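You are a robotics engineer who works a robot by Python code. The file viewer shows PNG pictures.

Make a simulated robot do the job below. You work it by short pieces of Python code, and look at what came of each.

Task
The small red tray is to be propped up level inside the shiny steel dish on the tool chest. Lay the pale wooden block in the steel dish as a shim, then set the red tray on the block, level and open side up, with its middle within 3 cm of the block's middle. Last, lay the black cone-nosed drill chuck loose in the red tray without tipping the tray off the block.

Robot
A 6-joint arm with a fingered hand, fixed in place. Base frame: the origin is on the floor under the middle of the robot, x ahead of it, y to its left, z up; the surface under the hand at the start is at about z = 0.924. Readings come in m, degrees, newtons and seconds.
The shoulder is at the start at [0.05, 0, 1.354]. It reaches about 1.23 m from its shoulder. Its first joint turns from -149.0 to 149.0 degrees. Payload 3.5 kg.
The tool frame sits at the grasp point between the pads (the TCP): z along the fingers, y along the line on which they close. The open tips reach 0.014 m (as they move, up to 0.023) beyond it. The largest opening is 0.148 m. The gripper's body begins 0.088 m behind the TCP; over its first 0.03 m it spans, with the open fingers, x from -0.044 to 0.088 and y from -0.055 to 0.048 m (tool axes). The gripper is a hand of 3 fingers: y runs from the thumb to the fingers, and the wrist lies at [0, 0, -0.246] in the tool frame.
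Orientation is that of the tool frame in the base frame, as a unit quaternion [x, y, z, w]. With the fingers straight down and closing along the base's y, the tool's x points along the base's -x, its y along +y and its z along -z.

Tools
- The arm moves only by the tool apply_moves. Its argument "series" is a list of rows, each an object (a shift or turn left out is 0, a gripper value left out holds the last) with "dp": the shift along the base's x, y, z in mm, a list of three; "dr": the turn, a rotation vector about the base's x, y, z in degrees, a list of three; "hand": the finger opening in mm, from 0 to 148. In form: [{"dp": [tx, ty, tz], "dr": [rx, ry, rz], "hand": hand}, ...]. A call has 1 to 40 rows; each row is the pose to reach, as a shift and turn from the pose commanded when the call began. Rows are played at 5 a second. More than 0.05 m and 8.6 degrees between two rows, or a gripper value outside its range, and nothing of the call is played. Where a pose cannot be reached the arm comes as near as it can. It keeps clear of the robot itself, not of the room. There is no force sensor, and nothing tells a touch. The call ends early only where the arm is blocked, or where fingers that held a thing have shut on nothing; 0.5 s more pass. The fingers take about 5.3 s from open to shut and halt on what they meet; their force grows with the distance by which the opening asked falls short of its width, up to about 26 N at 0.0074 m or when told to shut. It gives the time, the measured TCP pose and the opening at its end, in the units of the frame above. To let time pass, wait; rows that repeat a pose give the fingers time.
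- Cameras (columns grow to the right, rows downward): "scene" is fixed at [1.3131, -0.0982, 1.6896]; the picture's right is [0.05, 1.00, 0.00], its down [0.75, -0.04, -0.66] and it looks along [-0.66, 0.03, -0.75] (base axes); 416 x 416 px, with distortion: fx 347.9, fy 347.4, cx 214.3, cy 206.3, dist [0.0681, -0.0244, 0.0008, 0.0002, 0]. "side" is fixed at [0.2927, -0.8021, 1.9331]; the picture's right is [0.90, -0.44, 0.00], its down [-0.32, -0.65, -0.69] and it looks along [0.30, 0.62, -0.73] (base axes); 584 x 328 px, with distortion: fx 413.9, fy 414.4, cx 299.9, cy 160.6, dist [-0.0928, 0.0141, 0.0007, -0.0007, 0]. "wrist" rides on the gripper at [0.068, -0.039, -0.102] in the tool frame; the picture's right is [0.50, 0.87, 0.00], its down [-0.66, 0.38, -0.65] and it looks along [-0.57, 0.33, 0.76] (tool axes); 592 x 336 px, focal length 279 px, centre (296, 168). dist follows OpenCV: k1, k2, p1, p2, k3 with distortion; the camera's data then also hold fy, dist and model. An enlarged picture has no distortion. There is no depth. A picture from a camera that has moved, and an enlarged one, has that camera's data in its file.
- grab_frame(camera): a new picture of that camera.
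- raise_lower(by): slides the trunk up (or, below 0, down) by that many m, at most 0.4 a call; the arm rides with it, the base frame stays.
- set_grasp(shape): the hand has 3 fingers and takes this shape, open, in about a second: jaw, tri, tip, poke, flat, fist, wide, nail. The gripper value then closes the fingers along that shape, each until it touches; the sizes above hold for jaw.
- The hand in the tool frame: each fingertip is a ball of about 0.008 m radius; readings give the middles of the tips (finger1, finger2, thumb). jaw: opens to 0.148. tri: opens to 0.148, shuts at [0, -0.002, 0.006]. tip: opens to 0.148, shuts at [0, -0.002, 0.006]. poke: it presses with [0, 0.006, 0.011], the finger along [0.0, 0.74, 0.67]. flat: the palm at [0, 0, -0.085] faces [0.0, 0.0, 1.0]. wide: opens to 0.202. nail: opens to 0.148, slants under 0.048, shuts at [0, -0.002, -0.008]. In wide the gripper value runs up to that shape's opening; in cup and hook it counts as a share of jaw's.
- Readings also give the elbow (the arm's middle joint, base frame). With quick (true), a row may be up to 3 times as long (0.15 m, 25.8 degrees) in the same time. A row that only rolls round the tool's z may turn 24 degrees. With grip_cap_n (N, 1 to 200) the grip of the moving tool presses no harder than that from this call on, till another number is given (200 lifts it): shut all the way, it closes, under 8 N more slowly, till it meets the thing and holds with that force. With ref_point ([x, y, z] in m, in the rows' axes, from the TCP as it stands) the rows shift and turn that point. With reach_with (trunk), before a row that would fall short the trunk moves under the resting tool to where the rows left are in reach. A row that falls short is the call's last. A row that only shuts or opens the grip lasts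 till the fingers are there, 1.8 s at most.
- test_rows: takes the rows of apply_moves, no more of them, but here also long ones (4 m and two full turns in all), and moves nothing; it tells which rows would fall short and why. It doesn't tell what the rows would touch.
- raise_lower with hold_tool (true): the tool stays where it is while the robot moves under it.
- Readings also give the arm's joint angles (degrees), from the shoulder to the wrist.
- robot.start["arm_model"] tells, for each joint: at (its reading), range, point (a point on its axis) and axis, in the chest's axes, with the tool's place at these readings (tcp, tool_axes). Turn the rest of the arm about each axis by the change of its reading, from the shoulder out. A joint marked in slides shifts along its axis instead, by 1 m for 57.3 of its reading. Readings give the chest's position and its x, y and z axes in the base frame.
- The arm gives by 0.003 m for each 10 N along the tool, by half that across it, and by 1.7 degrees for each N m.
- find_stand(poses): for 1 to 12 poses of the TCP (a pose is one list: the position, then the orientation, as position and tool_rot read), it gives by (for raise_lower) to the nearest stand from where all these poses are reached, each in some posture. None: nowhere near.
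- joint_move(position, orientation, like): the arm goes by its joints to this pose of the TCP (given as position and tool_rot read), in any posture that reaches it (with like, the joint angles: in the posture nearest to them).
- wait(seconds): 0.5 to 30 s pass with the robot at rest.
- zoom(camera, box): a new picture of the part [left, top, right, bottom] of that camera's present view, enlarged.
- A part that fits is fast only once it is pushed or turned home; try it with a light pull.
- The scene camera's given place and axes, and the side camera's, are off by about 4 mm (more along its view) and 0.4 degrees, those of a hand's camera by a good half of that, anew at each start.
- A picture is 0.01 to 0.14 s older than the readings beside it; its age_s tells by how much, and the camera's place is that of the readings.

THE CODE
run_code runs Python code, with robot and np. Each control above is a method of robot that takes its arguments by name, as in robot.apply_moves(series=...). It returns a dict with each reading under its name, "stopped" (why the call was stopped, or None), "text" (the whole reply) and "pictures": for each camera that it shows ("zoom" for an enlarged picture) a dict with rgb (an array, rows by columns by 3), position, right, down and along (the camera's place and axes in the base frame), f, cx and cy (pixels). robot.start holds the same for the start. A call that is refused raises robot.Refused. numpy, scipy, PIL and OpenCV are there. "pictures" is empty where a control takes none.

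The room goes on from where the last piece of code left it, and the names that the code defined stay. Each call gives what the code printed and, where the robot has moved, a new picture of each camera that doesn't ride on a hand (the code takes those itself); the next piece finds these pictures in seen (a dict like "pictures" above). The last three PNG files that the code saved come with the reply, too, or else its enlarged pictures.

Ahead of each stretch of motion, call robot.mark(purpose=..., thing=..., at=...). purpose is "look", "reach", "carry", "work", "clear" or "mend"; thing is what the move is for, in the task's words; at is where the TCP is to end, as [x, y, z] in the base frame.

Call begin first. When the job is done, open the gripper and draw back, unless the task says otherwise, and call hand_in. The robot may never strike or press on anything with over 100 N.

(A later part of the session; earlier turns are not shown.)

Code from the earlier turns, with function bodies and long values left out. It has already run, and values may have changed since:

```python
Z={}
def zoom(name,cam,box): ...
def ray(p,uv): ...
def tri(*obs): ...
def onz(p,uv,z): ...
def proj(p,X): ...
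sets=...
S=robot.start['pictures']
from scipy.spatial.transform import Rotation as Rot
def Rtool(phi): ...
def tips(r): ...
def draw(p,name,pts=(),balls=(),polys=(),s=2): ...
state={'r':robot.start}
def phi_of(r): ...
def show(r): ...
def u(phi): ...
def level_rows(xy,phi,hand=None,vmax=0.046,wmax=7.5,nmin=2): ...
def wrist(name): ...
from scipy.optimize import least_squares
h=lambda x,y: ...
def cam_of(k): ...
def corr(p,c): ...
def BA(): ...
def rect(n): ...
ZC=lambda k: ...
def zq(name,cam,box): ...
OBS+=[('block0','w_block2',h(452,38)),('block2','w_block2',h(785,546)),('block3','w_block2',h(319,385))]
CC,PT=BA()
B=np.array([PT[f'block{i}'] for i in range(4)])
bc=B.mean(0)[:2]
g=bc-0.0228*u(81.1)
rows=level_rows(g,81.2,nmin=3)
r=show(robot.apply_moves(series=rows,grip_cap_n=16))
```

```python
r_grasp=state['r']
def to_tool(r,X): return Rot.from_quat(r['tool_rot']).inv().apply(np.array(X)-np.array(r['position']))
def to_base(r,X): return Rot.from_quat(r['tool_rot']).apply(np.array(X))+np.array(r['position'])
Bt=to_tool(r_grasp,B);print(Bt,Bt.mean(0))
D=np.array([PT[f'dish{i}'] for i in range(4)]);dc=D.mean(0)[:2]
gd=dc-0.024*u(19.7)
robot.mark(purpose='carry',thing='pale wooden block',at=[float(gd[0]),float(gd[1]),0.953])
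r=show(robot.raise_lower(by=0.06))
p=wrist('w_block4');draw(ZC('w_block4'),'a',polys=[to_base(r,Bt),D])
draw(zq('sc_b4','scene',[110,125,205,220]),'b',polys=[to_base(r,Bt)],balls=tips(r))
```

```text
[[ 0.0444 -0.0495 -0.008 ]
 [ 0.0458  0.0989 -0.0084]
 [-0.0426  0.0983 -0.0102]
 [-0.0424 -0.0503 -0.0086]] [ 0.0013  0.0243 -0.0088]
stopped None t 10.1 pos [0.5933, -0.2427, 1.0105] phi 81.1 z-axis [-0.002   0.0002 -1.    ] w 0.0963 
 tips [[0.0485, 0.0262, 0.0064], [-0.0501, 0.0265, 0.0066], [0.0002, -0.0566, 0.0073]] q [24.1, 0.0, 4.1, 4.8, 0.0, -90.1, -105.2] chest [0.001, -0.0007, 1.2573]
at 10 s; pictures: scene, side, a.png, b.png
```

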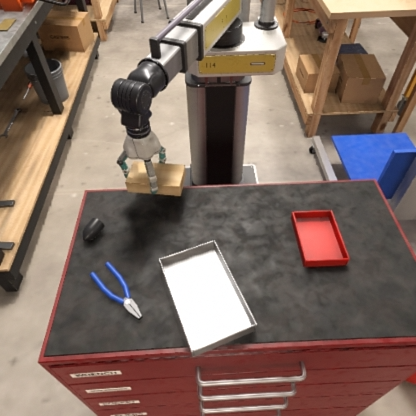

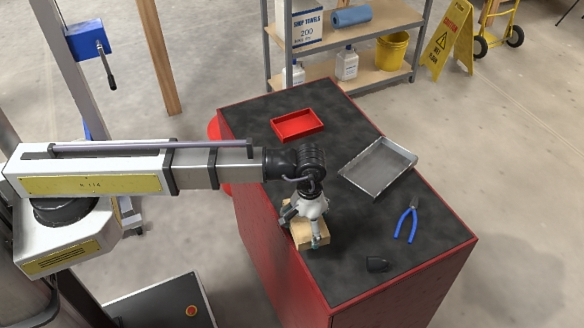

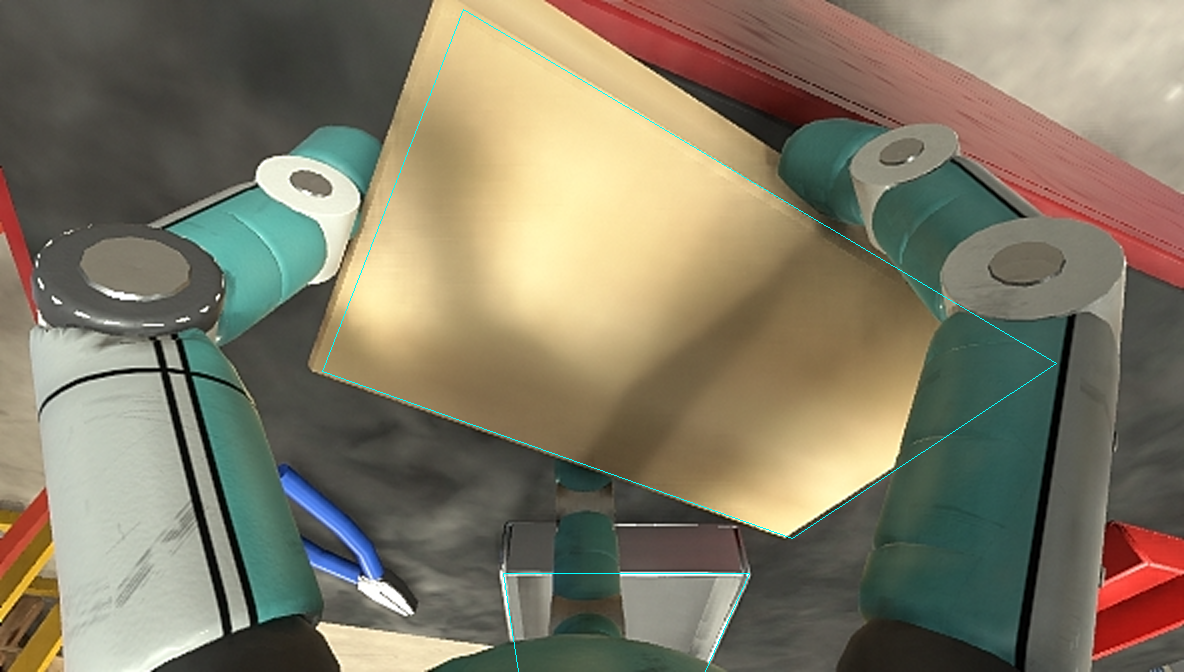

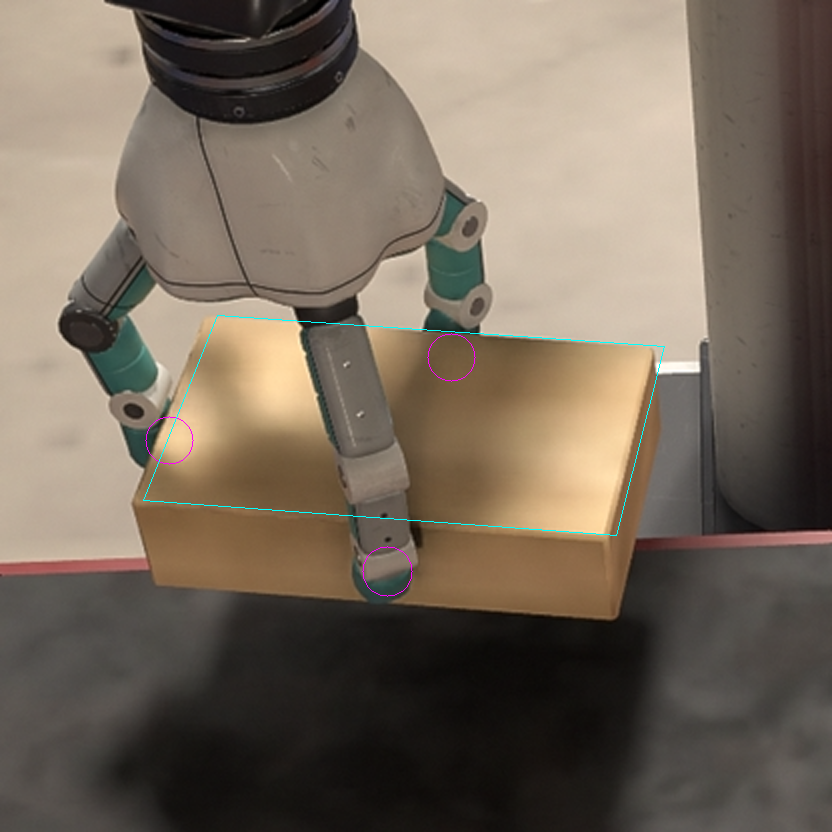

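```python
Bt=Bt+np.array([-0.001,-0.0022,0])
dc=np.array([0.9233,-0.0975]);gd=dc-0.022*u(19.7)
rows=level_rows(gd,19.7,vmax=0.04,wmax=7)
print(len(rows),robot.test_rows(series=rows)['text'])
r=show(robot.apply_moves(series=rows))
p=wrist('w_dish1')
Bb=to_base(r,Bt);Bl=Bb.copy();Bl[:,2]=0.955
draw(ZC('w_dish1'),'a',polys=[Bb,D])
draw(zq('sc_d1','scene',[135,205,290,360]),'b',polys=[Bb,D,Bl],balls=tips(r))
draw(zq('sd_d1','side',[300,110,460,205]),'c',polys=[Bb,D,Bl],balls=tips(r))
print(gd)
```

```text
14 every row is in reach
fingertips at the last pose, as now bent (base frame): [[0.91, -0.05, 1.005], [0.945, -0.143, 1.005], [0.849, -0.125, 1.004]]
stopped None t 13.3 pos [0.9027, -0.1043, 1.0103] phi 19.4 z-axis [-0.0028 -0.0005 -1.    ] w 0.0964 
 tips [[0.049, 0.0271, 0.0061], [-0.0491, 0.0281, 0.0058], [0.0005, -0.0555, 0.0064]] q [7.0, 0.0, 11.7, 12.3, -0.1, -90.1, -26.5] chest [0.0007, 0.0004, 1.2577]
[ 0.9026 -0.1049]
at 13 s; pictures: scene, side, a.png, b.png, c.png
```

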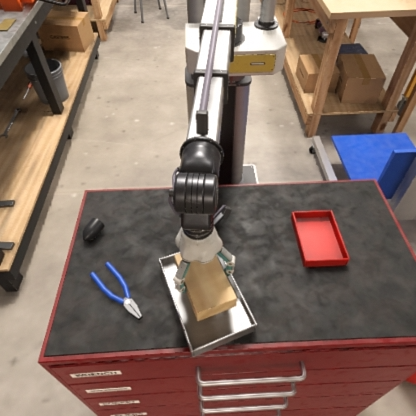

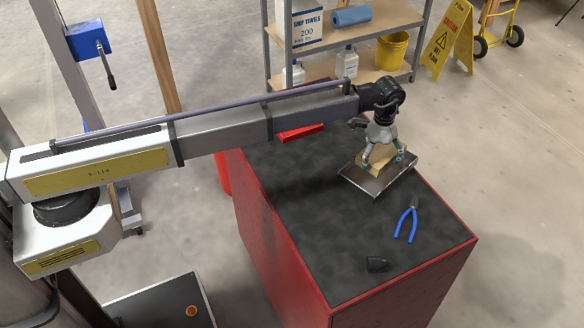

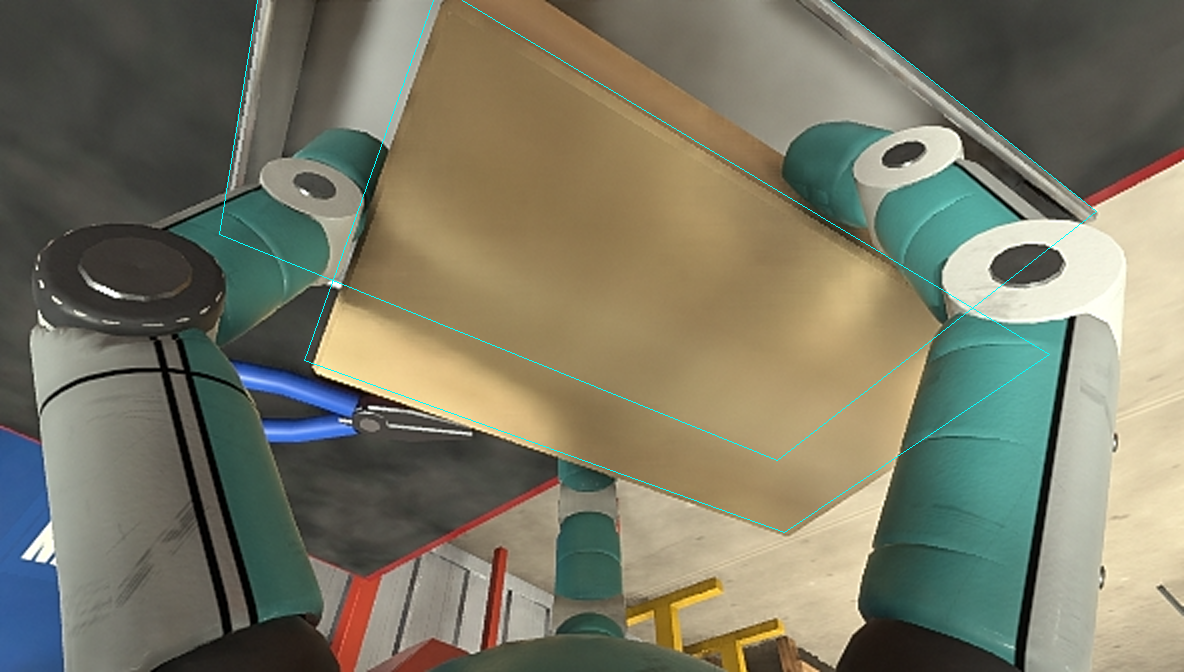

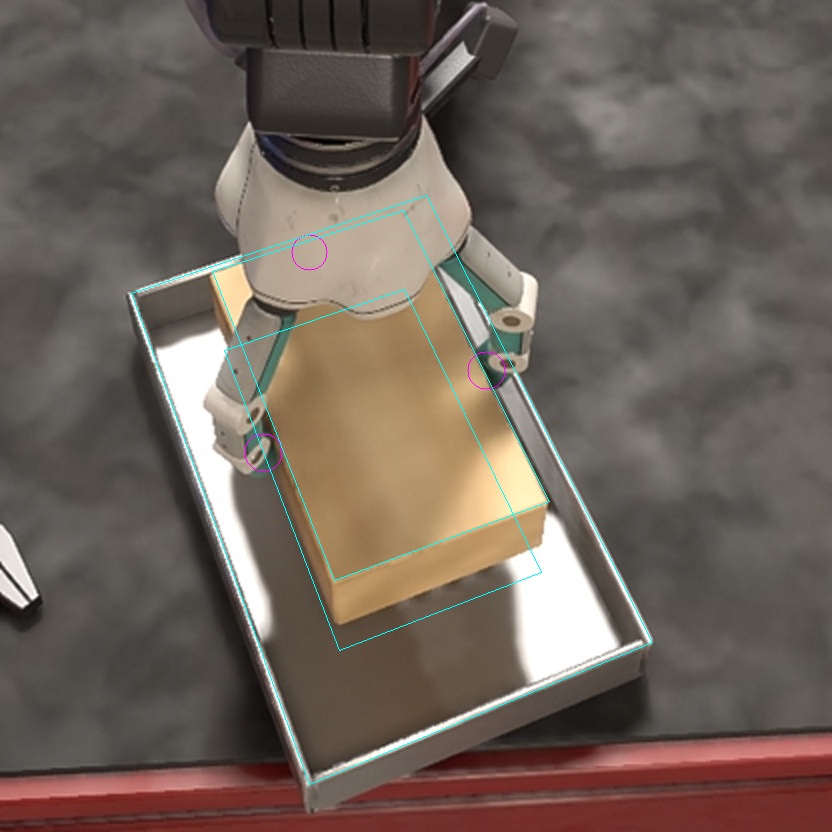

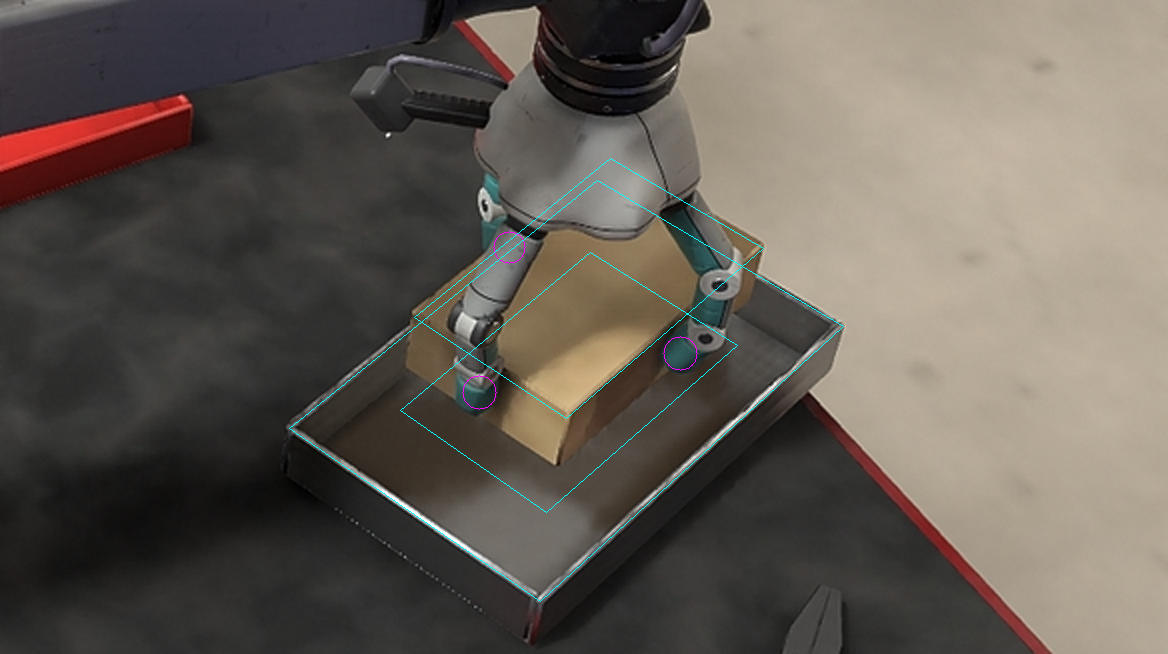

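```python
def z_under(p,uv,xy):
    o,d=ray(p,uv);t=((np.array(xy)-o[:2])@d[:2])/(d[:2]@d[:2]);return o+t*d
ti=onz(ZC('sd_dish'),(312,29),0.9555);print('floor',z_under(ZC('sd_dish'),(308,58),ti[:2]))
r=show(robot.raise_lower(by=-0.058))
p=wrist('w_dish2')
Bb=to_base(r,Bt)
draw(ZC('w_dish2'),'a',polys=[Bb,D])
draw(zq('sc_d2','scene',[135,205,290,360]),'b',polys=[Bb,D])
draw(zq('sd_d2','side',[300,110,460,205]),'c',polys=[Bb,D])
```

```text
floor [1.0096 0.0081 0.9236]
stopped None t 14.6 pos [0.9023, -0.1043, 0.9543] phi 19.6 z-axis [ 0.0039  0.0021 -1.    ] w 0.0962 
 tips [[0.0489, 0.0278, 0.0061], [-0.0491, 0.0281, 0.0058], [0.0005, -0.0552, 0.0053]] q [7.1, 0.0, 11.7, 12.3, 0.0, -89.9, -26.7] chest [-0.0008, 0.0009, 1.1985]
at 15 s; pictures: scene, side, a.png, b.png, c.png
```

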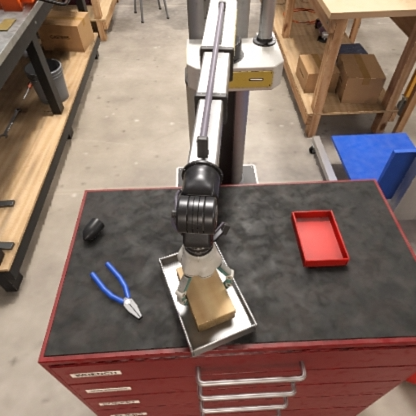

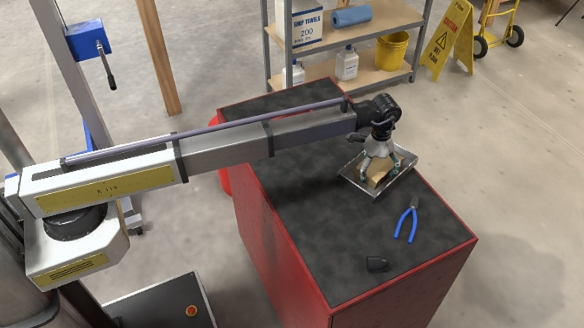

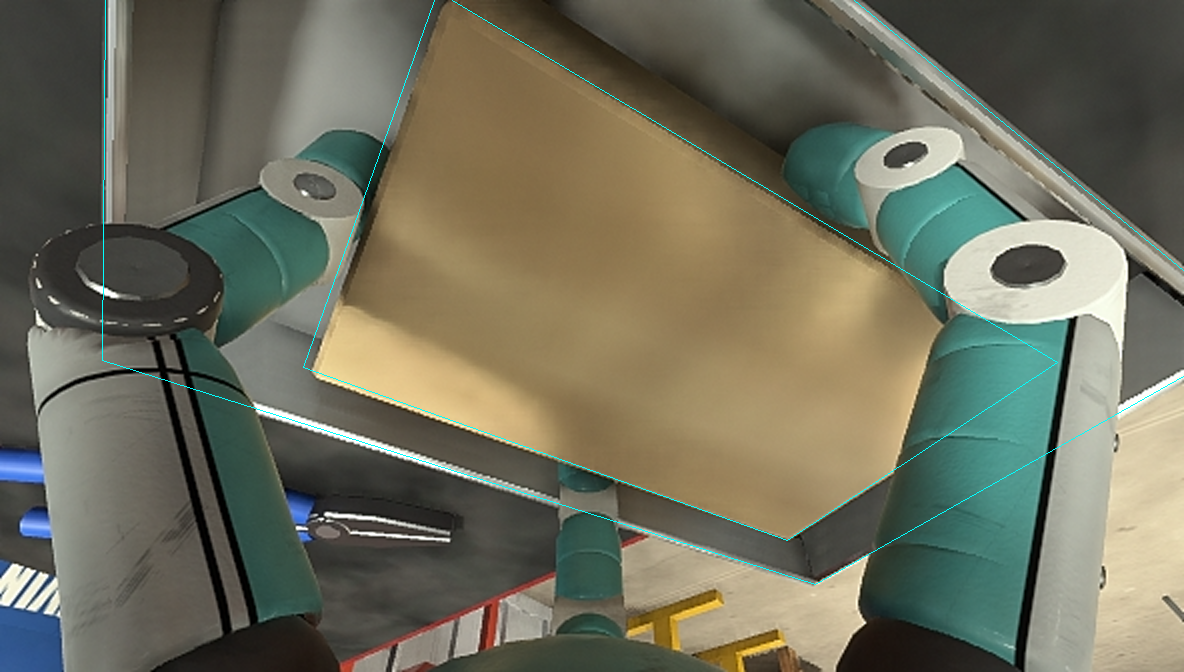

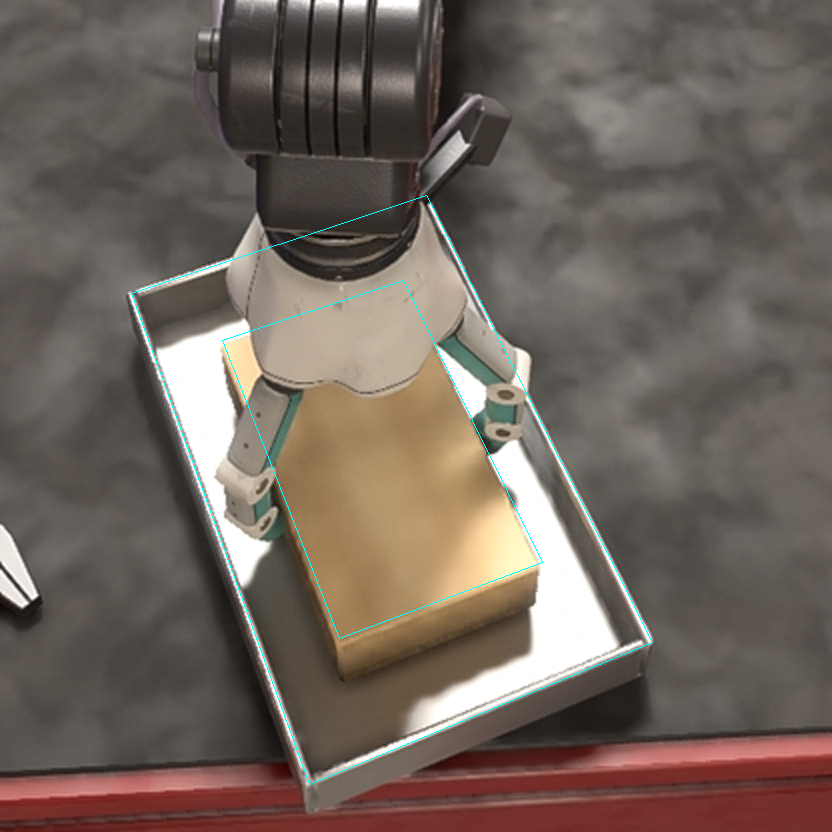

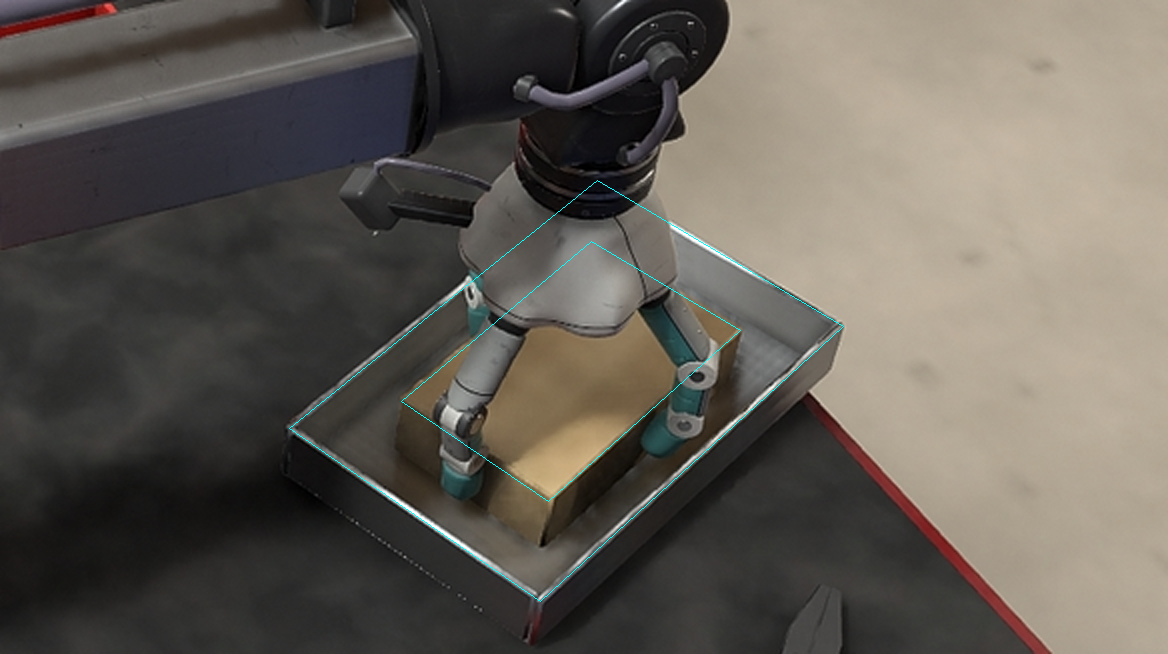

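```python
P=state['r']['position']
robot.mark(purpose='clear',thing='pale wooden block',at=[P[0],P[1],1.005])
r=show(robot.apply_moves(series=[{'hand':110}]))
r=show(robot.raise_lower(by=0.052))
p=wrist('w_dish3');draw(ZC('w_dish3'),'b',polys=[Bb,D])
T=np.array([PT[f'tray{i}'] for i in range(4)])
tc=np.array([0.7742,0.2088]);gt=tc-0.0153*u(0.2)
rows=level_rows(gt,0.2,hand=148)
print(len(rows),robot.test_rows(series=rows)['text'])
robot.mark(purpose='reach',thing='small red tray',at=[float(gt[0]),float(gt[1]),0.944])
r=show(robot.apply_moves(series=rows))
p=wrist('w_tray1');draw(ZC('w_tray1'),'a',polys=[T])
draw(zq('sc_d3','scene',[145,230,275,360]),'c')
zq('sd_d3','side',[315,130,440,205]);
```

```text
stopped None t 16.0 pos [0.903, -0.1049, 0.953] phi 19.6 z-axis [ 0.0023  0.0033 -1.    ] w 0.1106 
 tips [[0.0548, 0.0319, 0.0062], [-0.0556, 0.0319, 0.0059], [-0.0001, -0.0631, 0.0062]] q [7.1, 0.0, 11.7, 12.3, 0.0, -89.9, -26.7] chest [-0.0001, 0.0008, 1.1982]
stopped None t 17.2 pos [0.9041, -0.1054, 1.0044] phi 19.6 z-axis [ 0.0023  0.0033 -1.    ] w 0.1109 
 tips [[0.0548, 0.0319, 0.0062], [-0.0556, 0.0319, 0.0059], [-0.0001, -0.0631, 0.0062]] q [7.1, 0.0, 11.7, 12.3, 0.0, -89.9, -26.7] chest [0.0009, 0.0005, 1.2511]
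12 every row is in reach
fingertips at the last pose, as now bent (base frame): [[0.789, 0.264, 0.999], [0.79, 0.154, 0.999], [0.694, 0.208, 0.999]]
stopped None t 20.1 pos [0.7578, 0.2085, 1.005] phi 0.5 z-axis [ 0.0028  0.0028 -1.    ] w 0.1477 
 tips [[0.0711, 0.0409, 0.0064], [-0.0712, 0.0413, 0.0069], [-0.0001, -0.082, 0.0064]] q [-16.4, 0.0, 8.2, 8.8, 0.1, -89.8, 15.9] chest [0.0008, 0.0006, 1.2511]
at 20 s; pictures: scene, side, b.png, a.png, c.png
```

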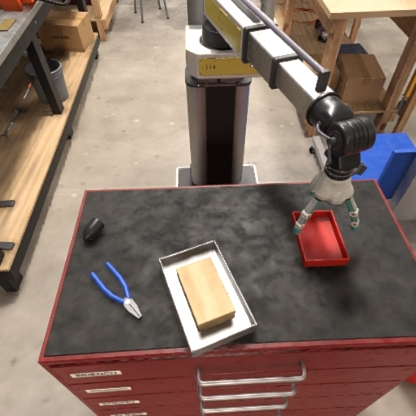

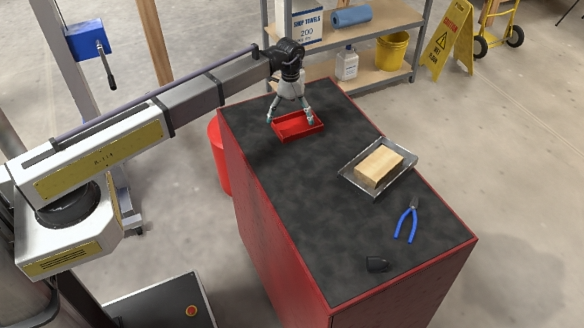

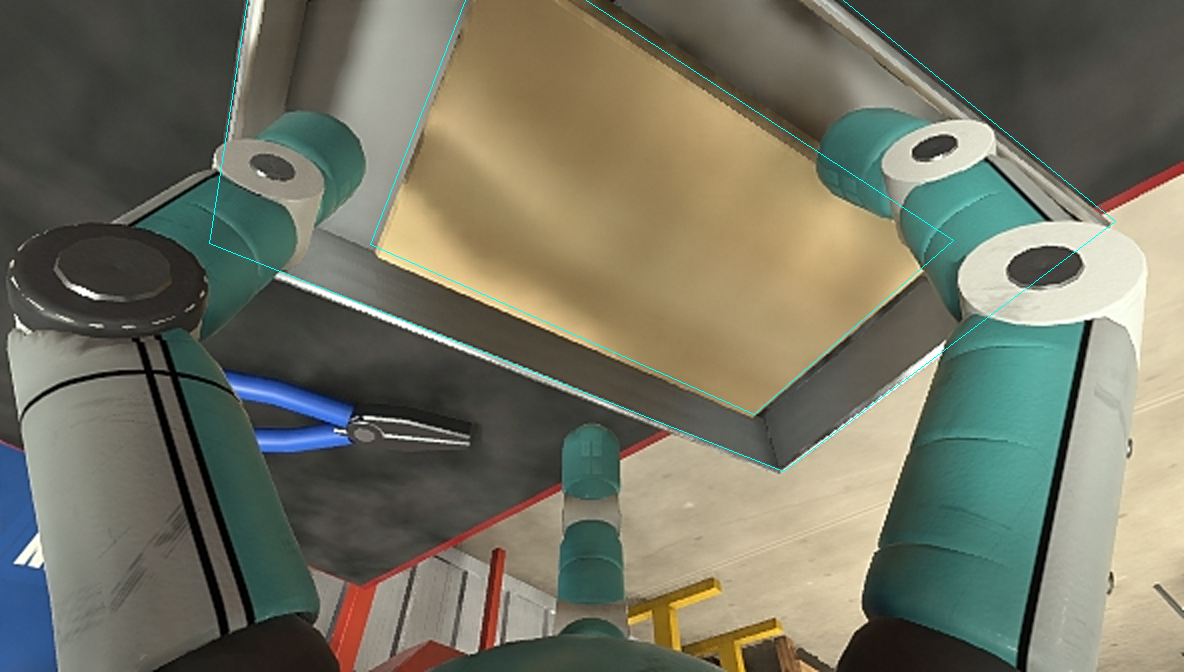

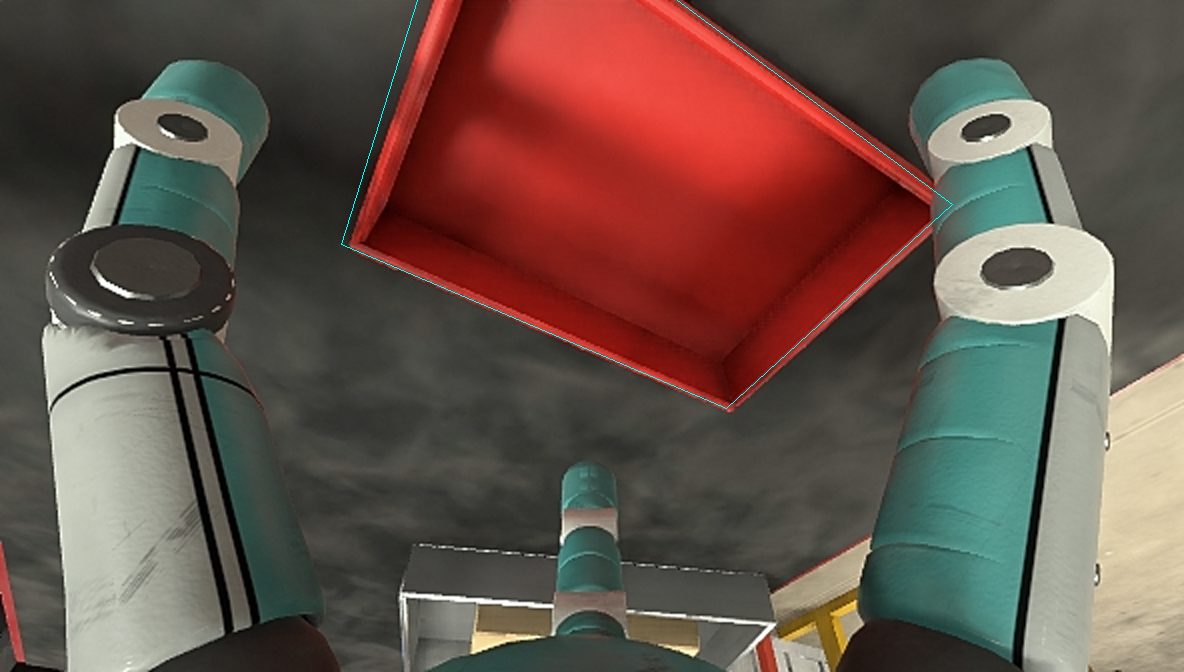

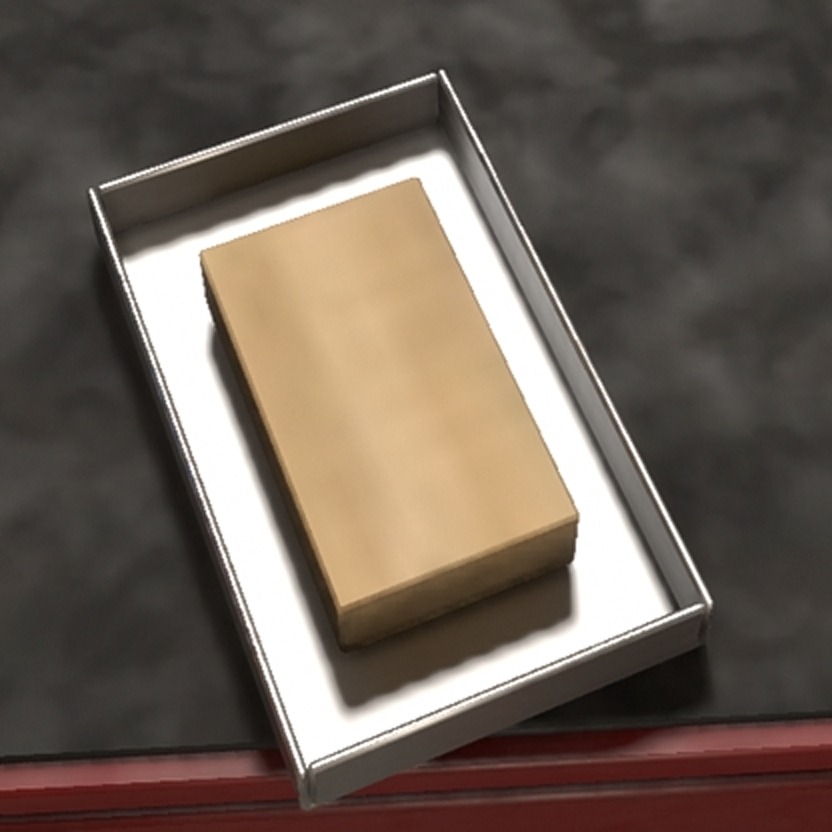

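```python
for uv in [(349,247),(731,412),(434,0),(678,0)]:
    X=onz(ZC('w_tray1'),h(*uv),0.950);print(X,to_tool(state['r'],X))
r=show(robot.raise_lower(by=-0.061))
p=wrist('w_tray2');draw(ZC('w_tray2'),'a',polys=[T])
draw(zq('sc_t2','scene',[270,180,370,280]),'b',polys=[T],balls=tips(r))
draw(ZC('sd_d3'),'c')
```

```text
[0.6982 0.1533 0.95  ] [-0.0548 -0.0603  0.0547]
[0.8582 0.1532 0.95  ] [-0.0563  0.0997  0.0551]
[0.6974 0.2337 0.95  ] [ 0.0256 -0.0604  0.0549]
[0.7484 0.2639 0.95  ] [ 0.0554 -0.0091  0.0551]
stopped None t 21.3 pos [0.7574, 0.2085, 0.9436] phi 0.5 z-axis [ 0.0042  0.0043 -1.    ] w 0.1477 
 tips [[0.0711, 0.0409, 0.0064], [-0.0712, 0.0413, 0.0069], [-0.0001, -0.082, 0.0064]] q [-16.4, 0.0, 8.2, 8.8, 0.1, -89.8, 15.9] chest [-0.0004, -0.001, 1.1892]
at 21 s; pictures: scene, side, a.png, b.png, c.png
```

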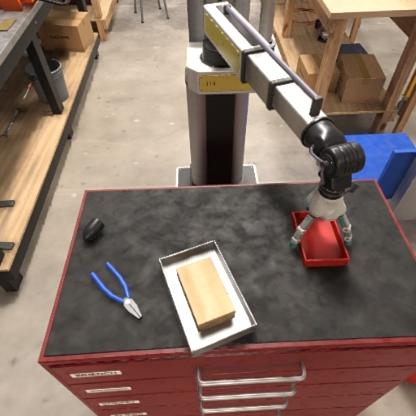

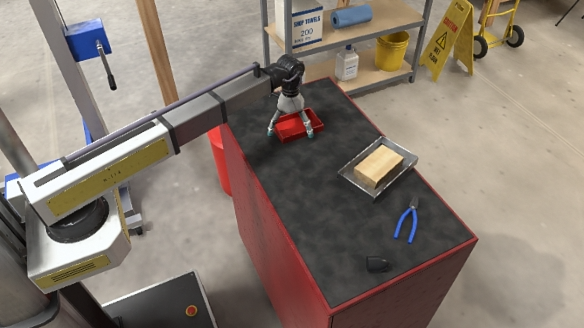

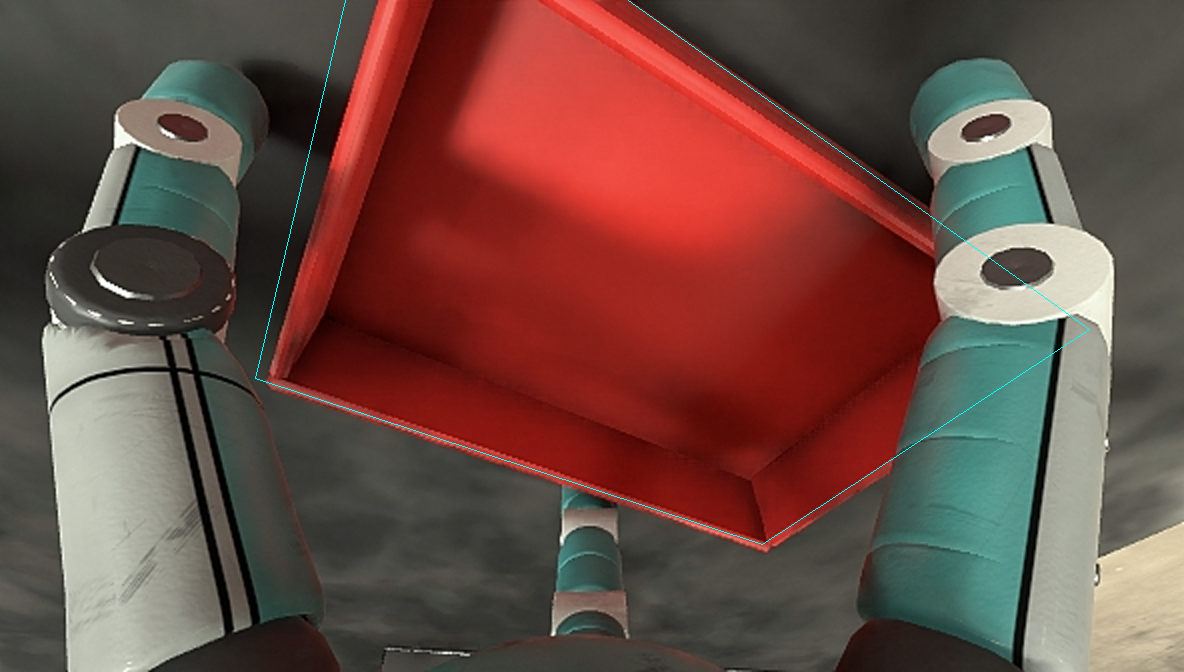

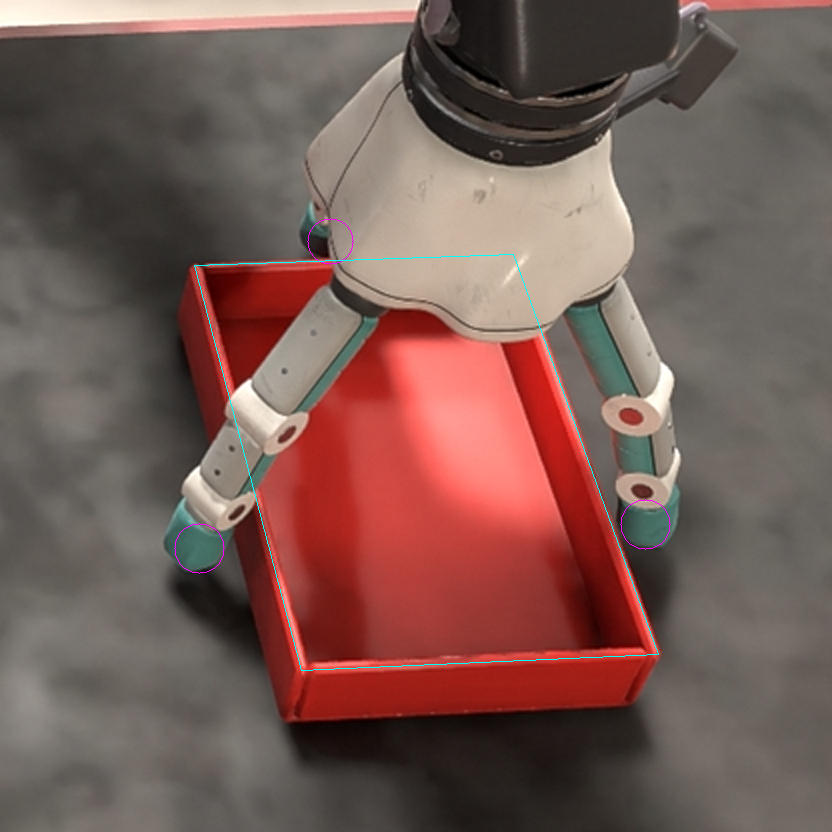

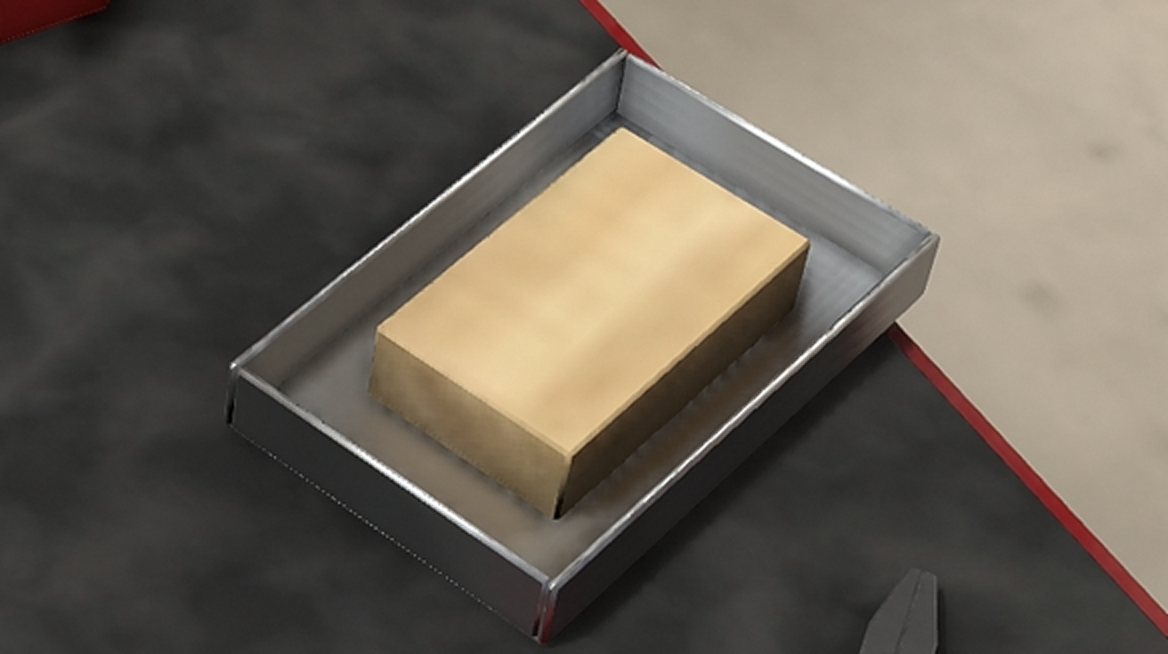

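```python
B2=np.array([tri((ZC('sc_d3'),h(*a)),(ZC('sd_d3'),h(*b)))[0] for a,b in [((200,252),(569,454)),((418,177),(377,328)),((579,517),(621,127)),((339,611),(811,241))]])
print(B2,B2.mean(0),[np.degrees(np.arctan2(*(B2[(i+1)%4]-B2[i])[[1,0]])) for i in range(4)])
r=show(robot.apply_moves(series=[{'dp':[1.5,0,0],'hand':142},{'dp':[3,0,0],'hand':136},{'dp':[3,0,0],'hand':118}],grip_cap_n=14))
r_gt=r
p=wrist('w_tray3');draw(ZC('w_tray3'),'a',polys=[T])
draw(zq('sc_t3','scene',[270,180,370,280]),'b',polys=[T],balls=tips(r))
```

```text
[[ 0.8703 -0.1625  0.9638]
 [ 0.8403 -0.0799  0.9627]
 [ 0.9803 -0.0301  0.9631]
 [ 1.01   -0.1131  0.9643]] [ 0.9252 -0.0964  0.9635] [np.float64(109.93277317032741), np.float64(19.55554303100833), np.float64(-70.26328510940296), np.float64(-160.5447497249107)]
stopped None t 22.6 pos [0.7599, 0.2081, 0.9438] phi 0.5 z-axis [ 0.0042  0.0043 -1.    ] w 0.1277 
 tips [[0.06, 0.0342, 0.0065], [-0.0597, 0.0342, 0.0071], [-0.0004, -0.0677, 0.0073]] q [-16.3, 0.0, 8.3, 8.8, 0.1, -89.8, 15.9] chest [-0.0007, -0.0011, 1.1894]
at 23 s; pictures: scene, side, a.png, b.png
```

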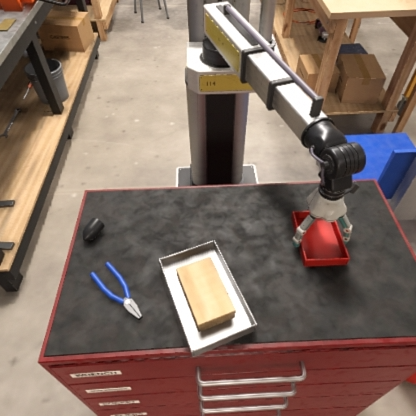

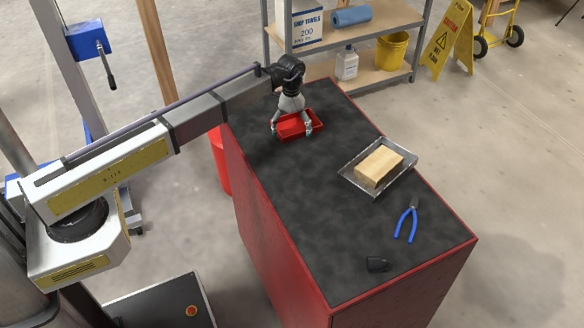

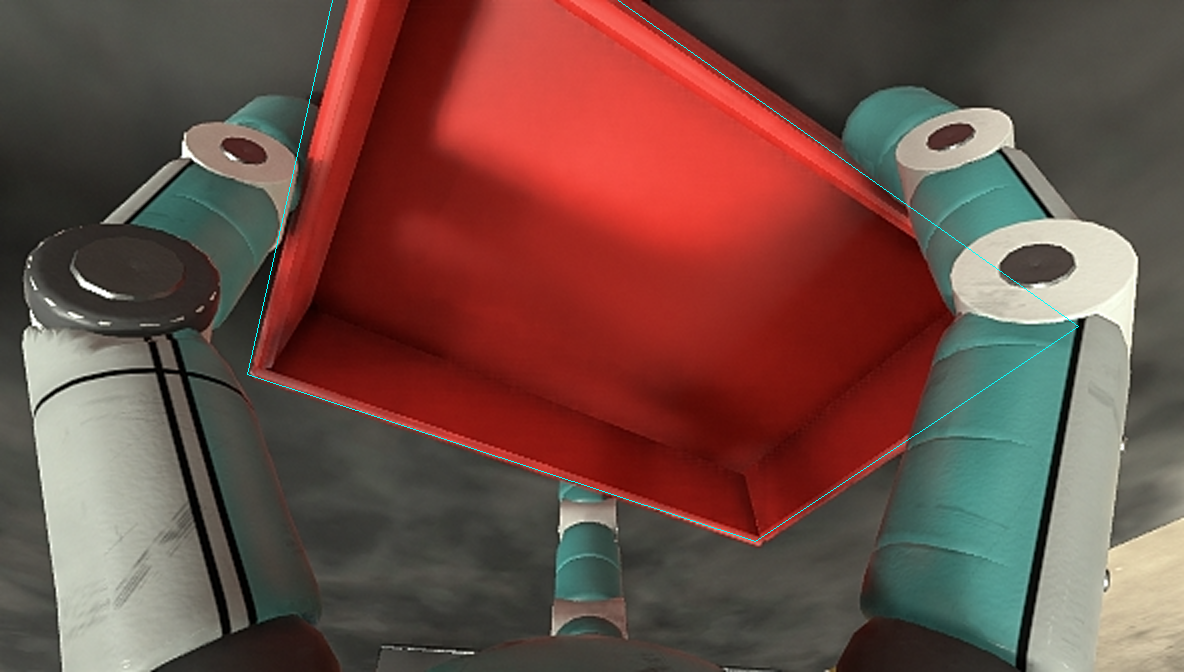

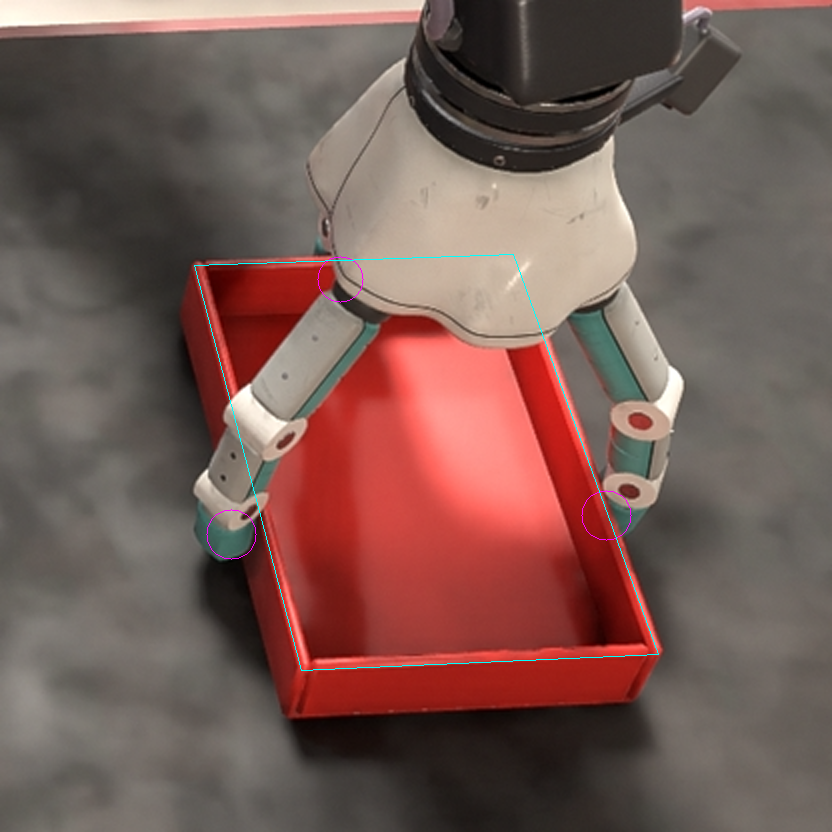

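```python
b2c=np.array([0.9250,-0.0966])
gb=b2c-0.0155*u(19.7)
robot.mark(purpose='carry',thing='small red tray',at=[float(gb[0]),float(gb[1]),0.982])
r=show(robot.raise_lower(by=0.065))
Tt=np.array([[-0.055,-0.0642,-0.0062],[0.055,-0.0642,-0.0062],[0.055,0.0952,-0.0062],[-0.055,0.0952,-0.0062]])
p=wrist('w_tray4');draw(ZC('w_tray4'),'a',polys=[to_base(r,Tt),D])
draw(zq('sc_t4','scene',[275,165,380,270]),'b',polys=[to_base(r,Tt)])
draw(zq('sd_t4','side',[235,75,355,145]),'c',polys=[to_base(r,Tt)])
```

```text
stopped None t 23.9 pos [0.7603, 0.2095, 1.0088] phi 0.5 z-axis [ 0.0028  0.0028 -1.    ] w 0.1265 
 tips [[0.06, 0.0342, 0.0065], [-0.0597, 0.0342, 0.0071], [-0.0004, -0.0677, 0.0073]] q [-16.3, 0.0, 8.3, 8.9, 0.1, -89.8, 15.9] chest [0.0003, -0.0005, 1.2543]
at 24 s; pictures: scene, side, a.png, b.png, c.png
```

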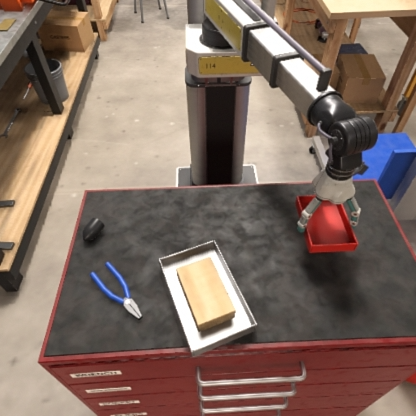

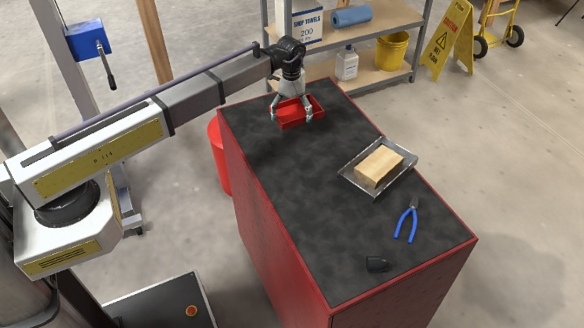

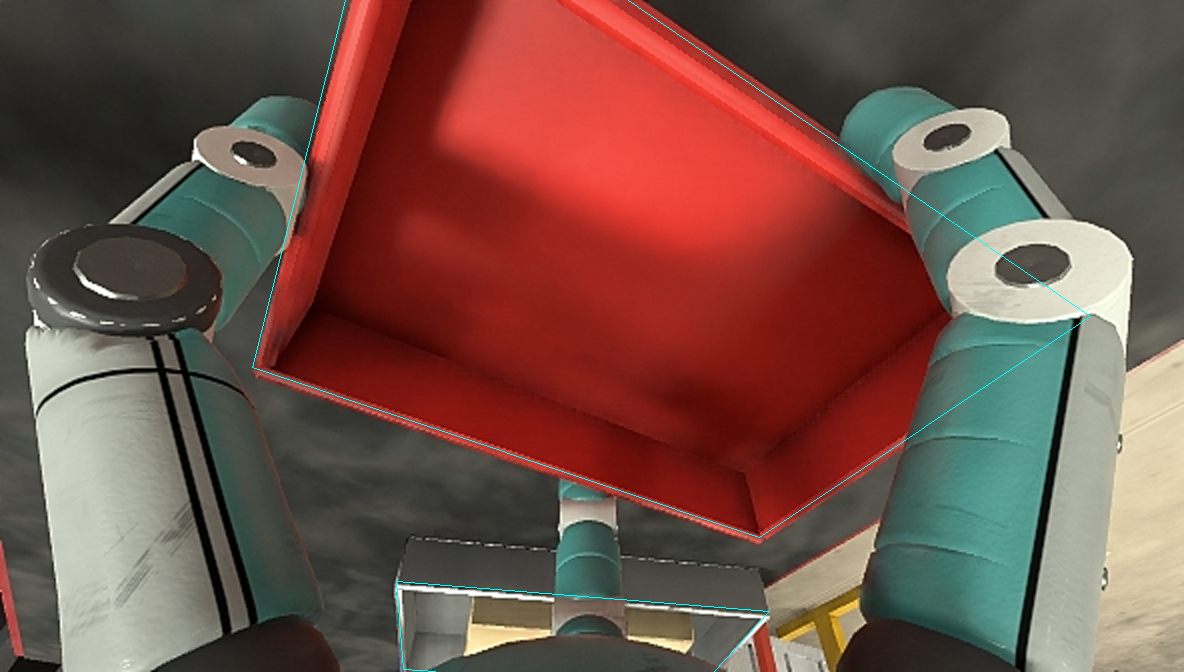

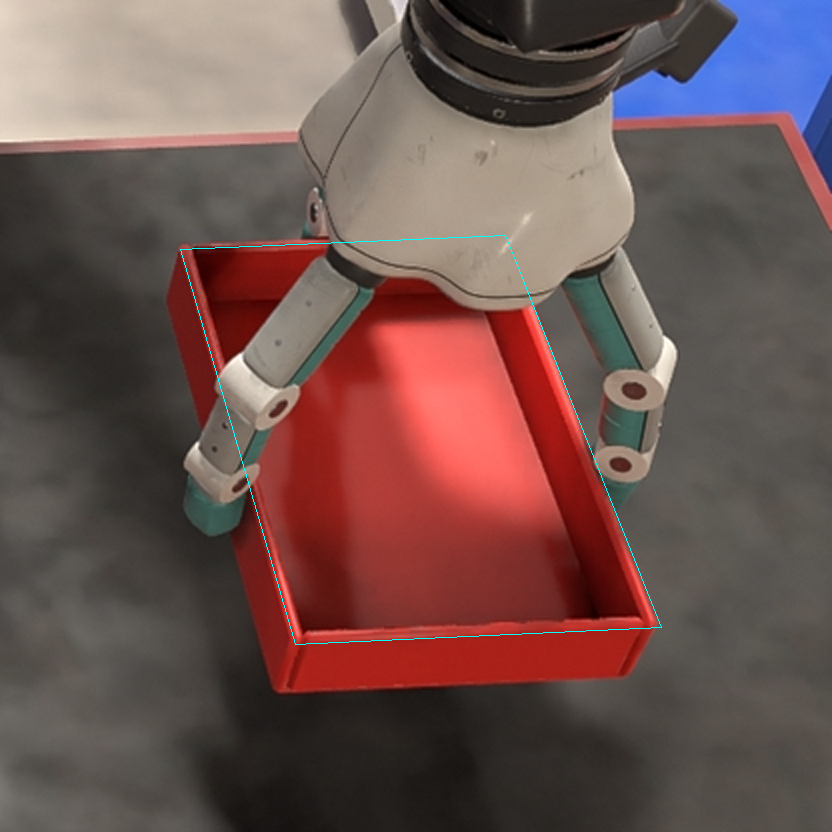

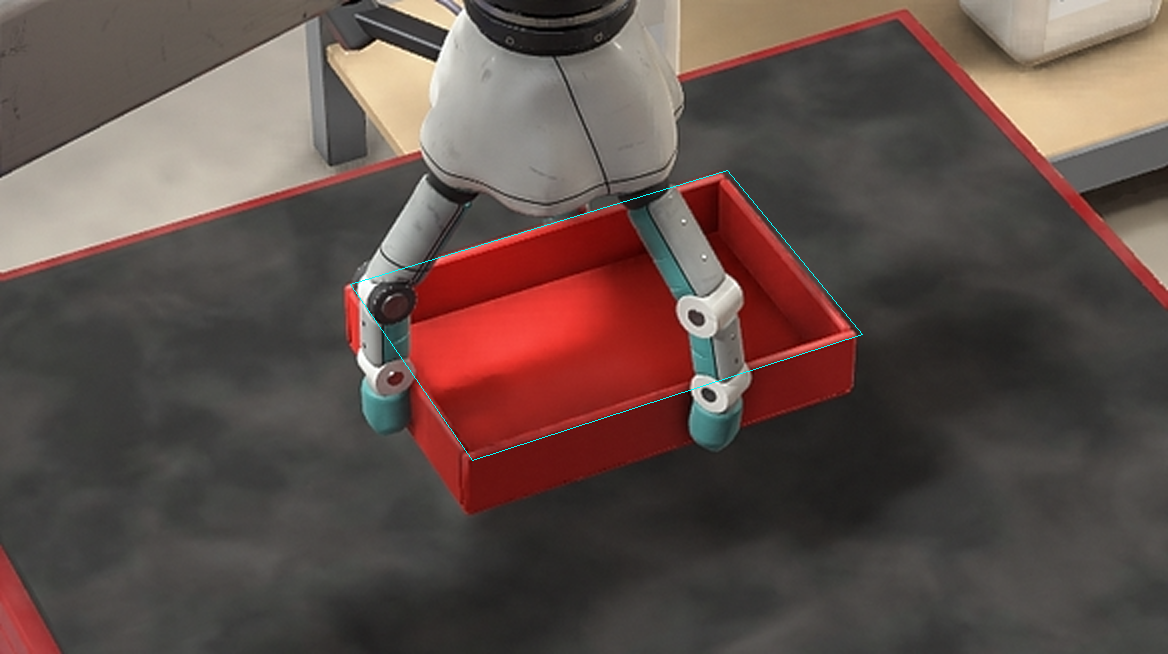

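```python
gb=b2c-0.015*u(19.7)
rows=level_rows(gb,19.9,vmax=0.04,wmax=7)
print(len(rows),robot.test_rows(series=rows)['text'])
r=show(robot.apply_moves(series=rows))
assert r['stopped'] is None and r['width']>0.121
r=show(robot.raise_lower(by=-0.026))
p=wrist('w_tray5');draw(ZC('w_tray5'),'a',polys=[to_base(r,Tt),D])
draw(zq('sc_t5','scene',[135,205,290,360]),'b',polys=[to_base(r,Tt),B2])
draw(zq('sd_t5','side',[315,130,440,205]),'c',polys=[B2])
```

```text
13 every row is in reach
fingertips at the last pose, as now bent (base frame): [[0.923, -0.035, 1.002], [0.963, -0.148, 1.002], [0.847, -0.126, 1.002]]
stopped None t 26.9 pos [0.9118, -0.1026, 1.0089] phi 19.5 z-axis [ 0.0044 -0.0007 -1.    ] w 0.1263 
 tips [[0.06, 0.0342, 0.0065], [-0.0597, 0.0342, 0.0071], [-0.0006, -0.068, 0.0084]] q [6.8, 0.0, 12.0, 12.5, -0.1, -89.7, -26.3] chest [0.0004, -0.0008, 1.2543]
stopped None t 27.9 pos [0.9116, -0.1031, 0.9832] phi 19.5 z-axis [ 0.0056  0.001  -1.    ] w 0.1264 
 tips [[0.0593, 0.0352, 0.0068], [-0.0607, 0.0353, 0.0072], [-0.0001, -0.0659, 0.0083]] q [6.8, 0.0, 12.0, 12.5, 0.0, -89.9, -26.3] chest [-0.0005, 0.0009, 1.2294]
at 28 s; pictures: scene, side, a.png, b.png, c.png
```

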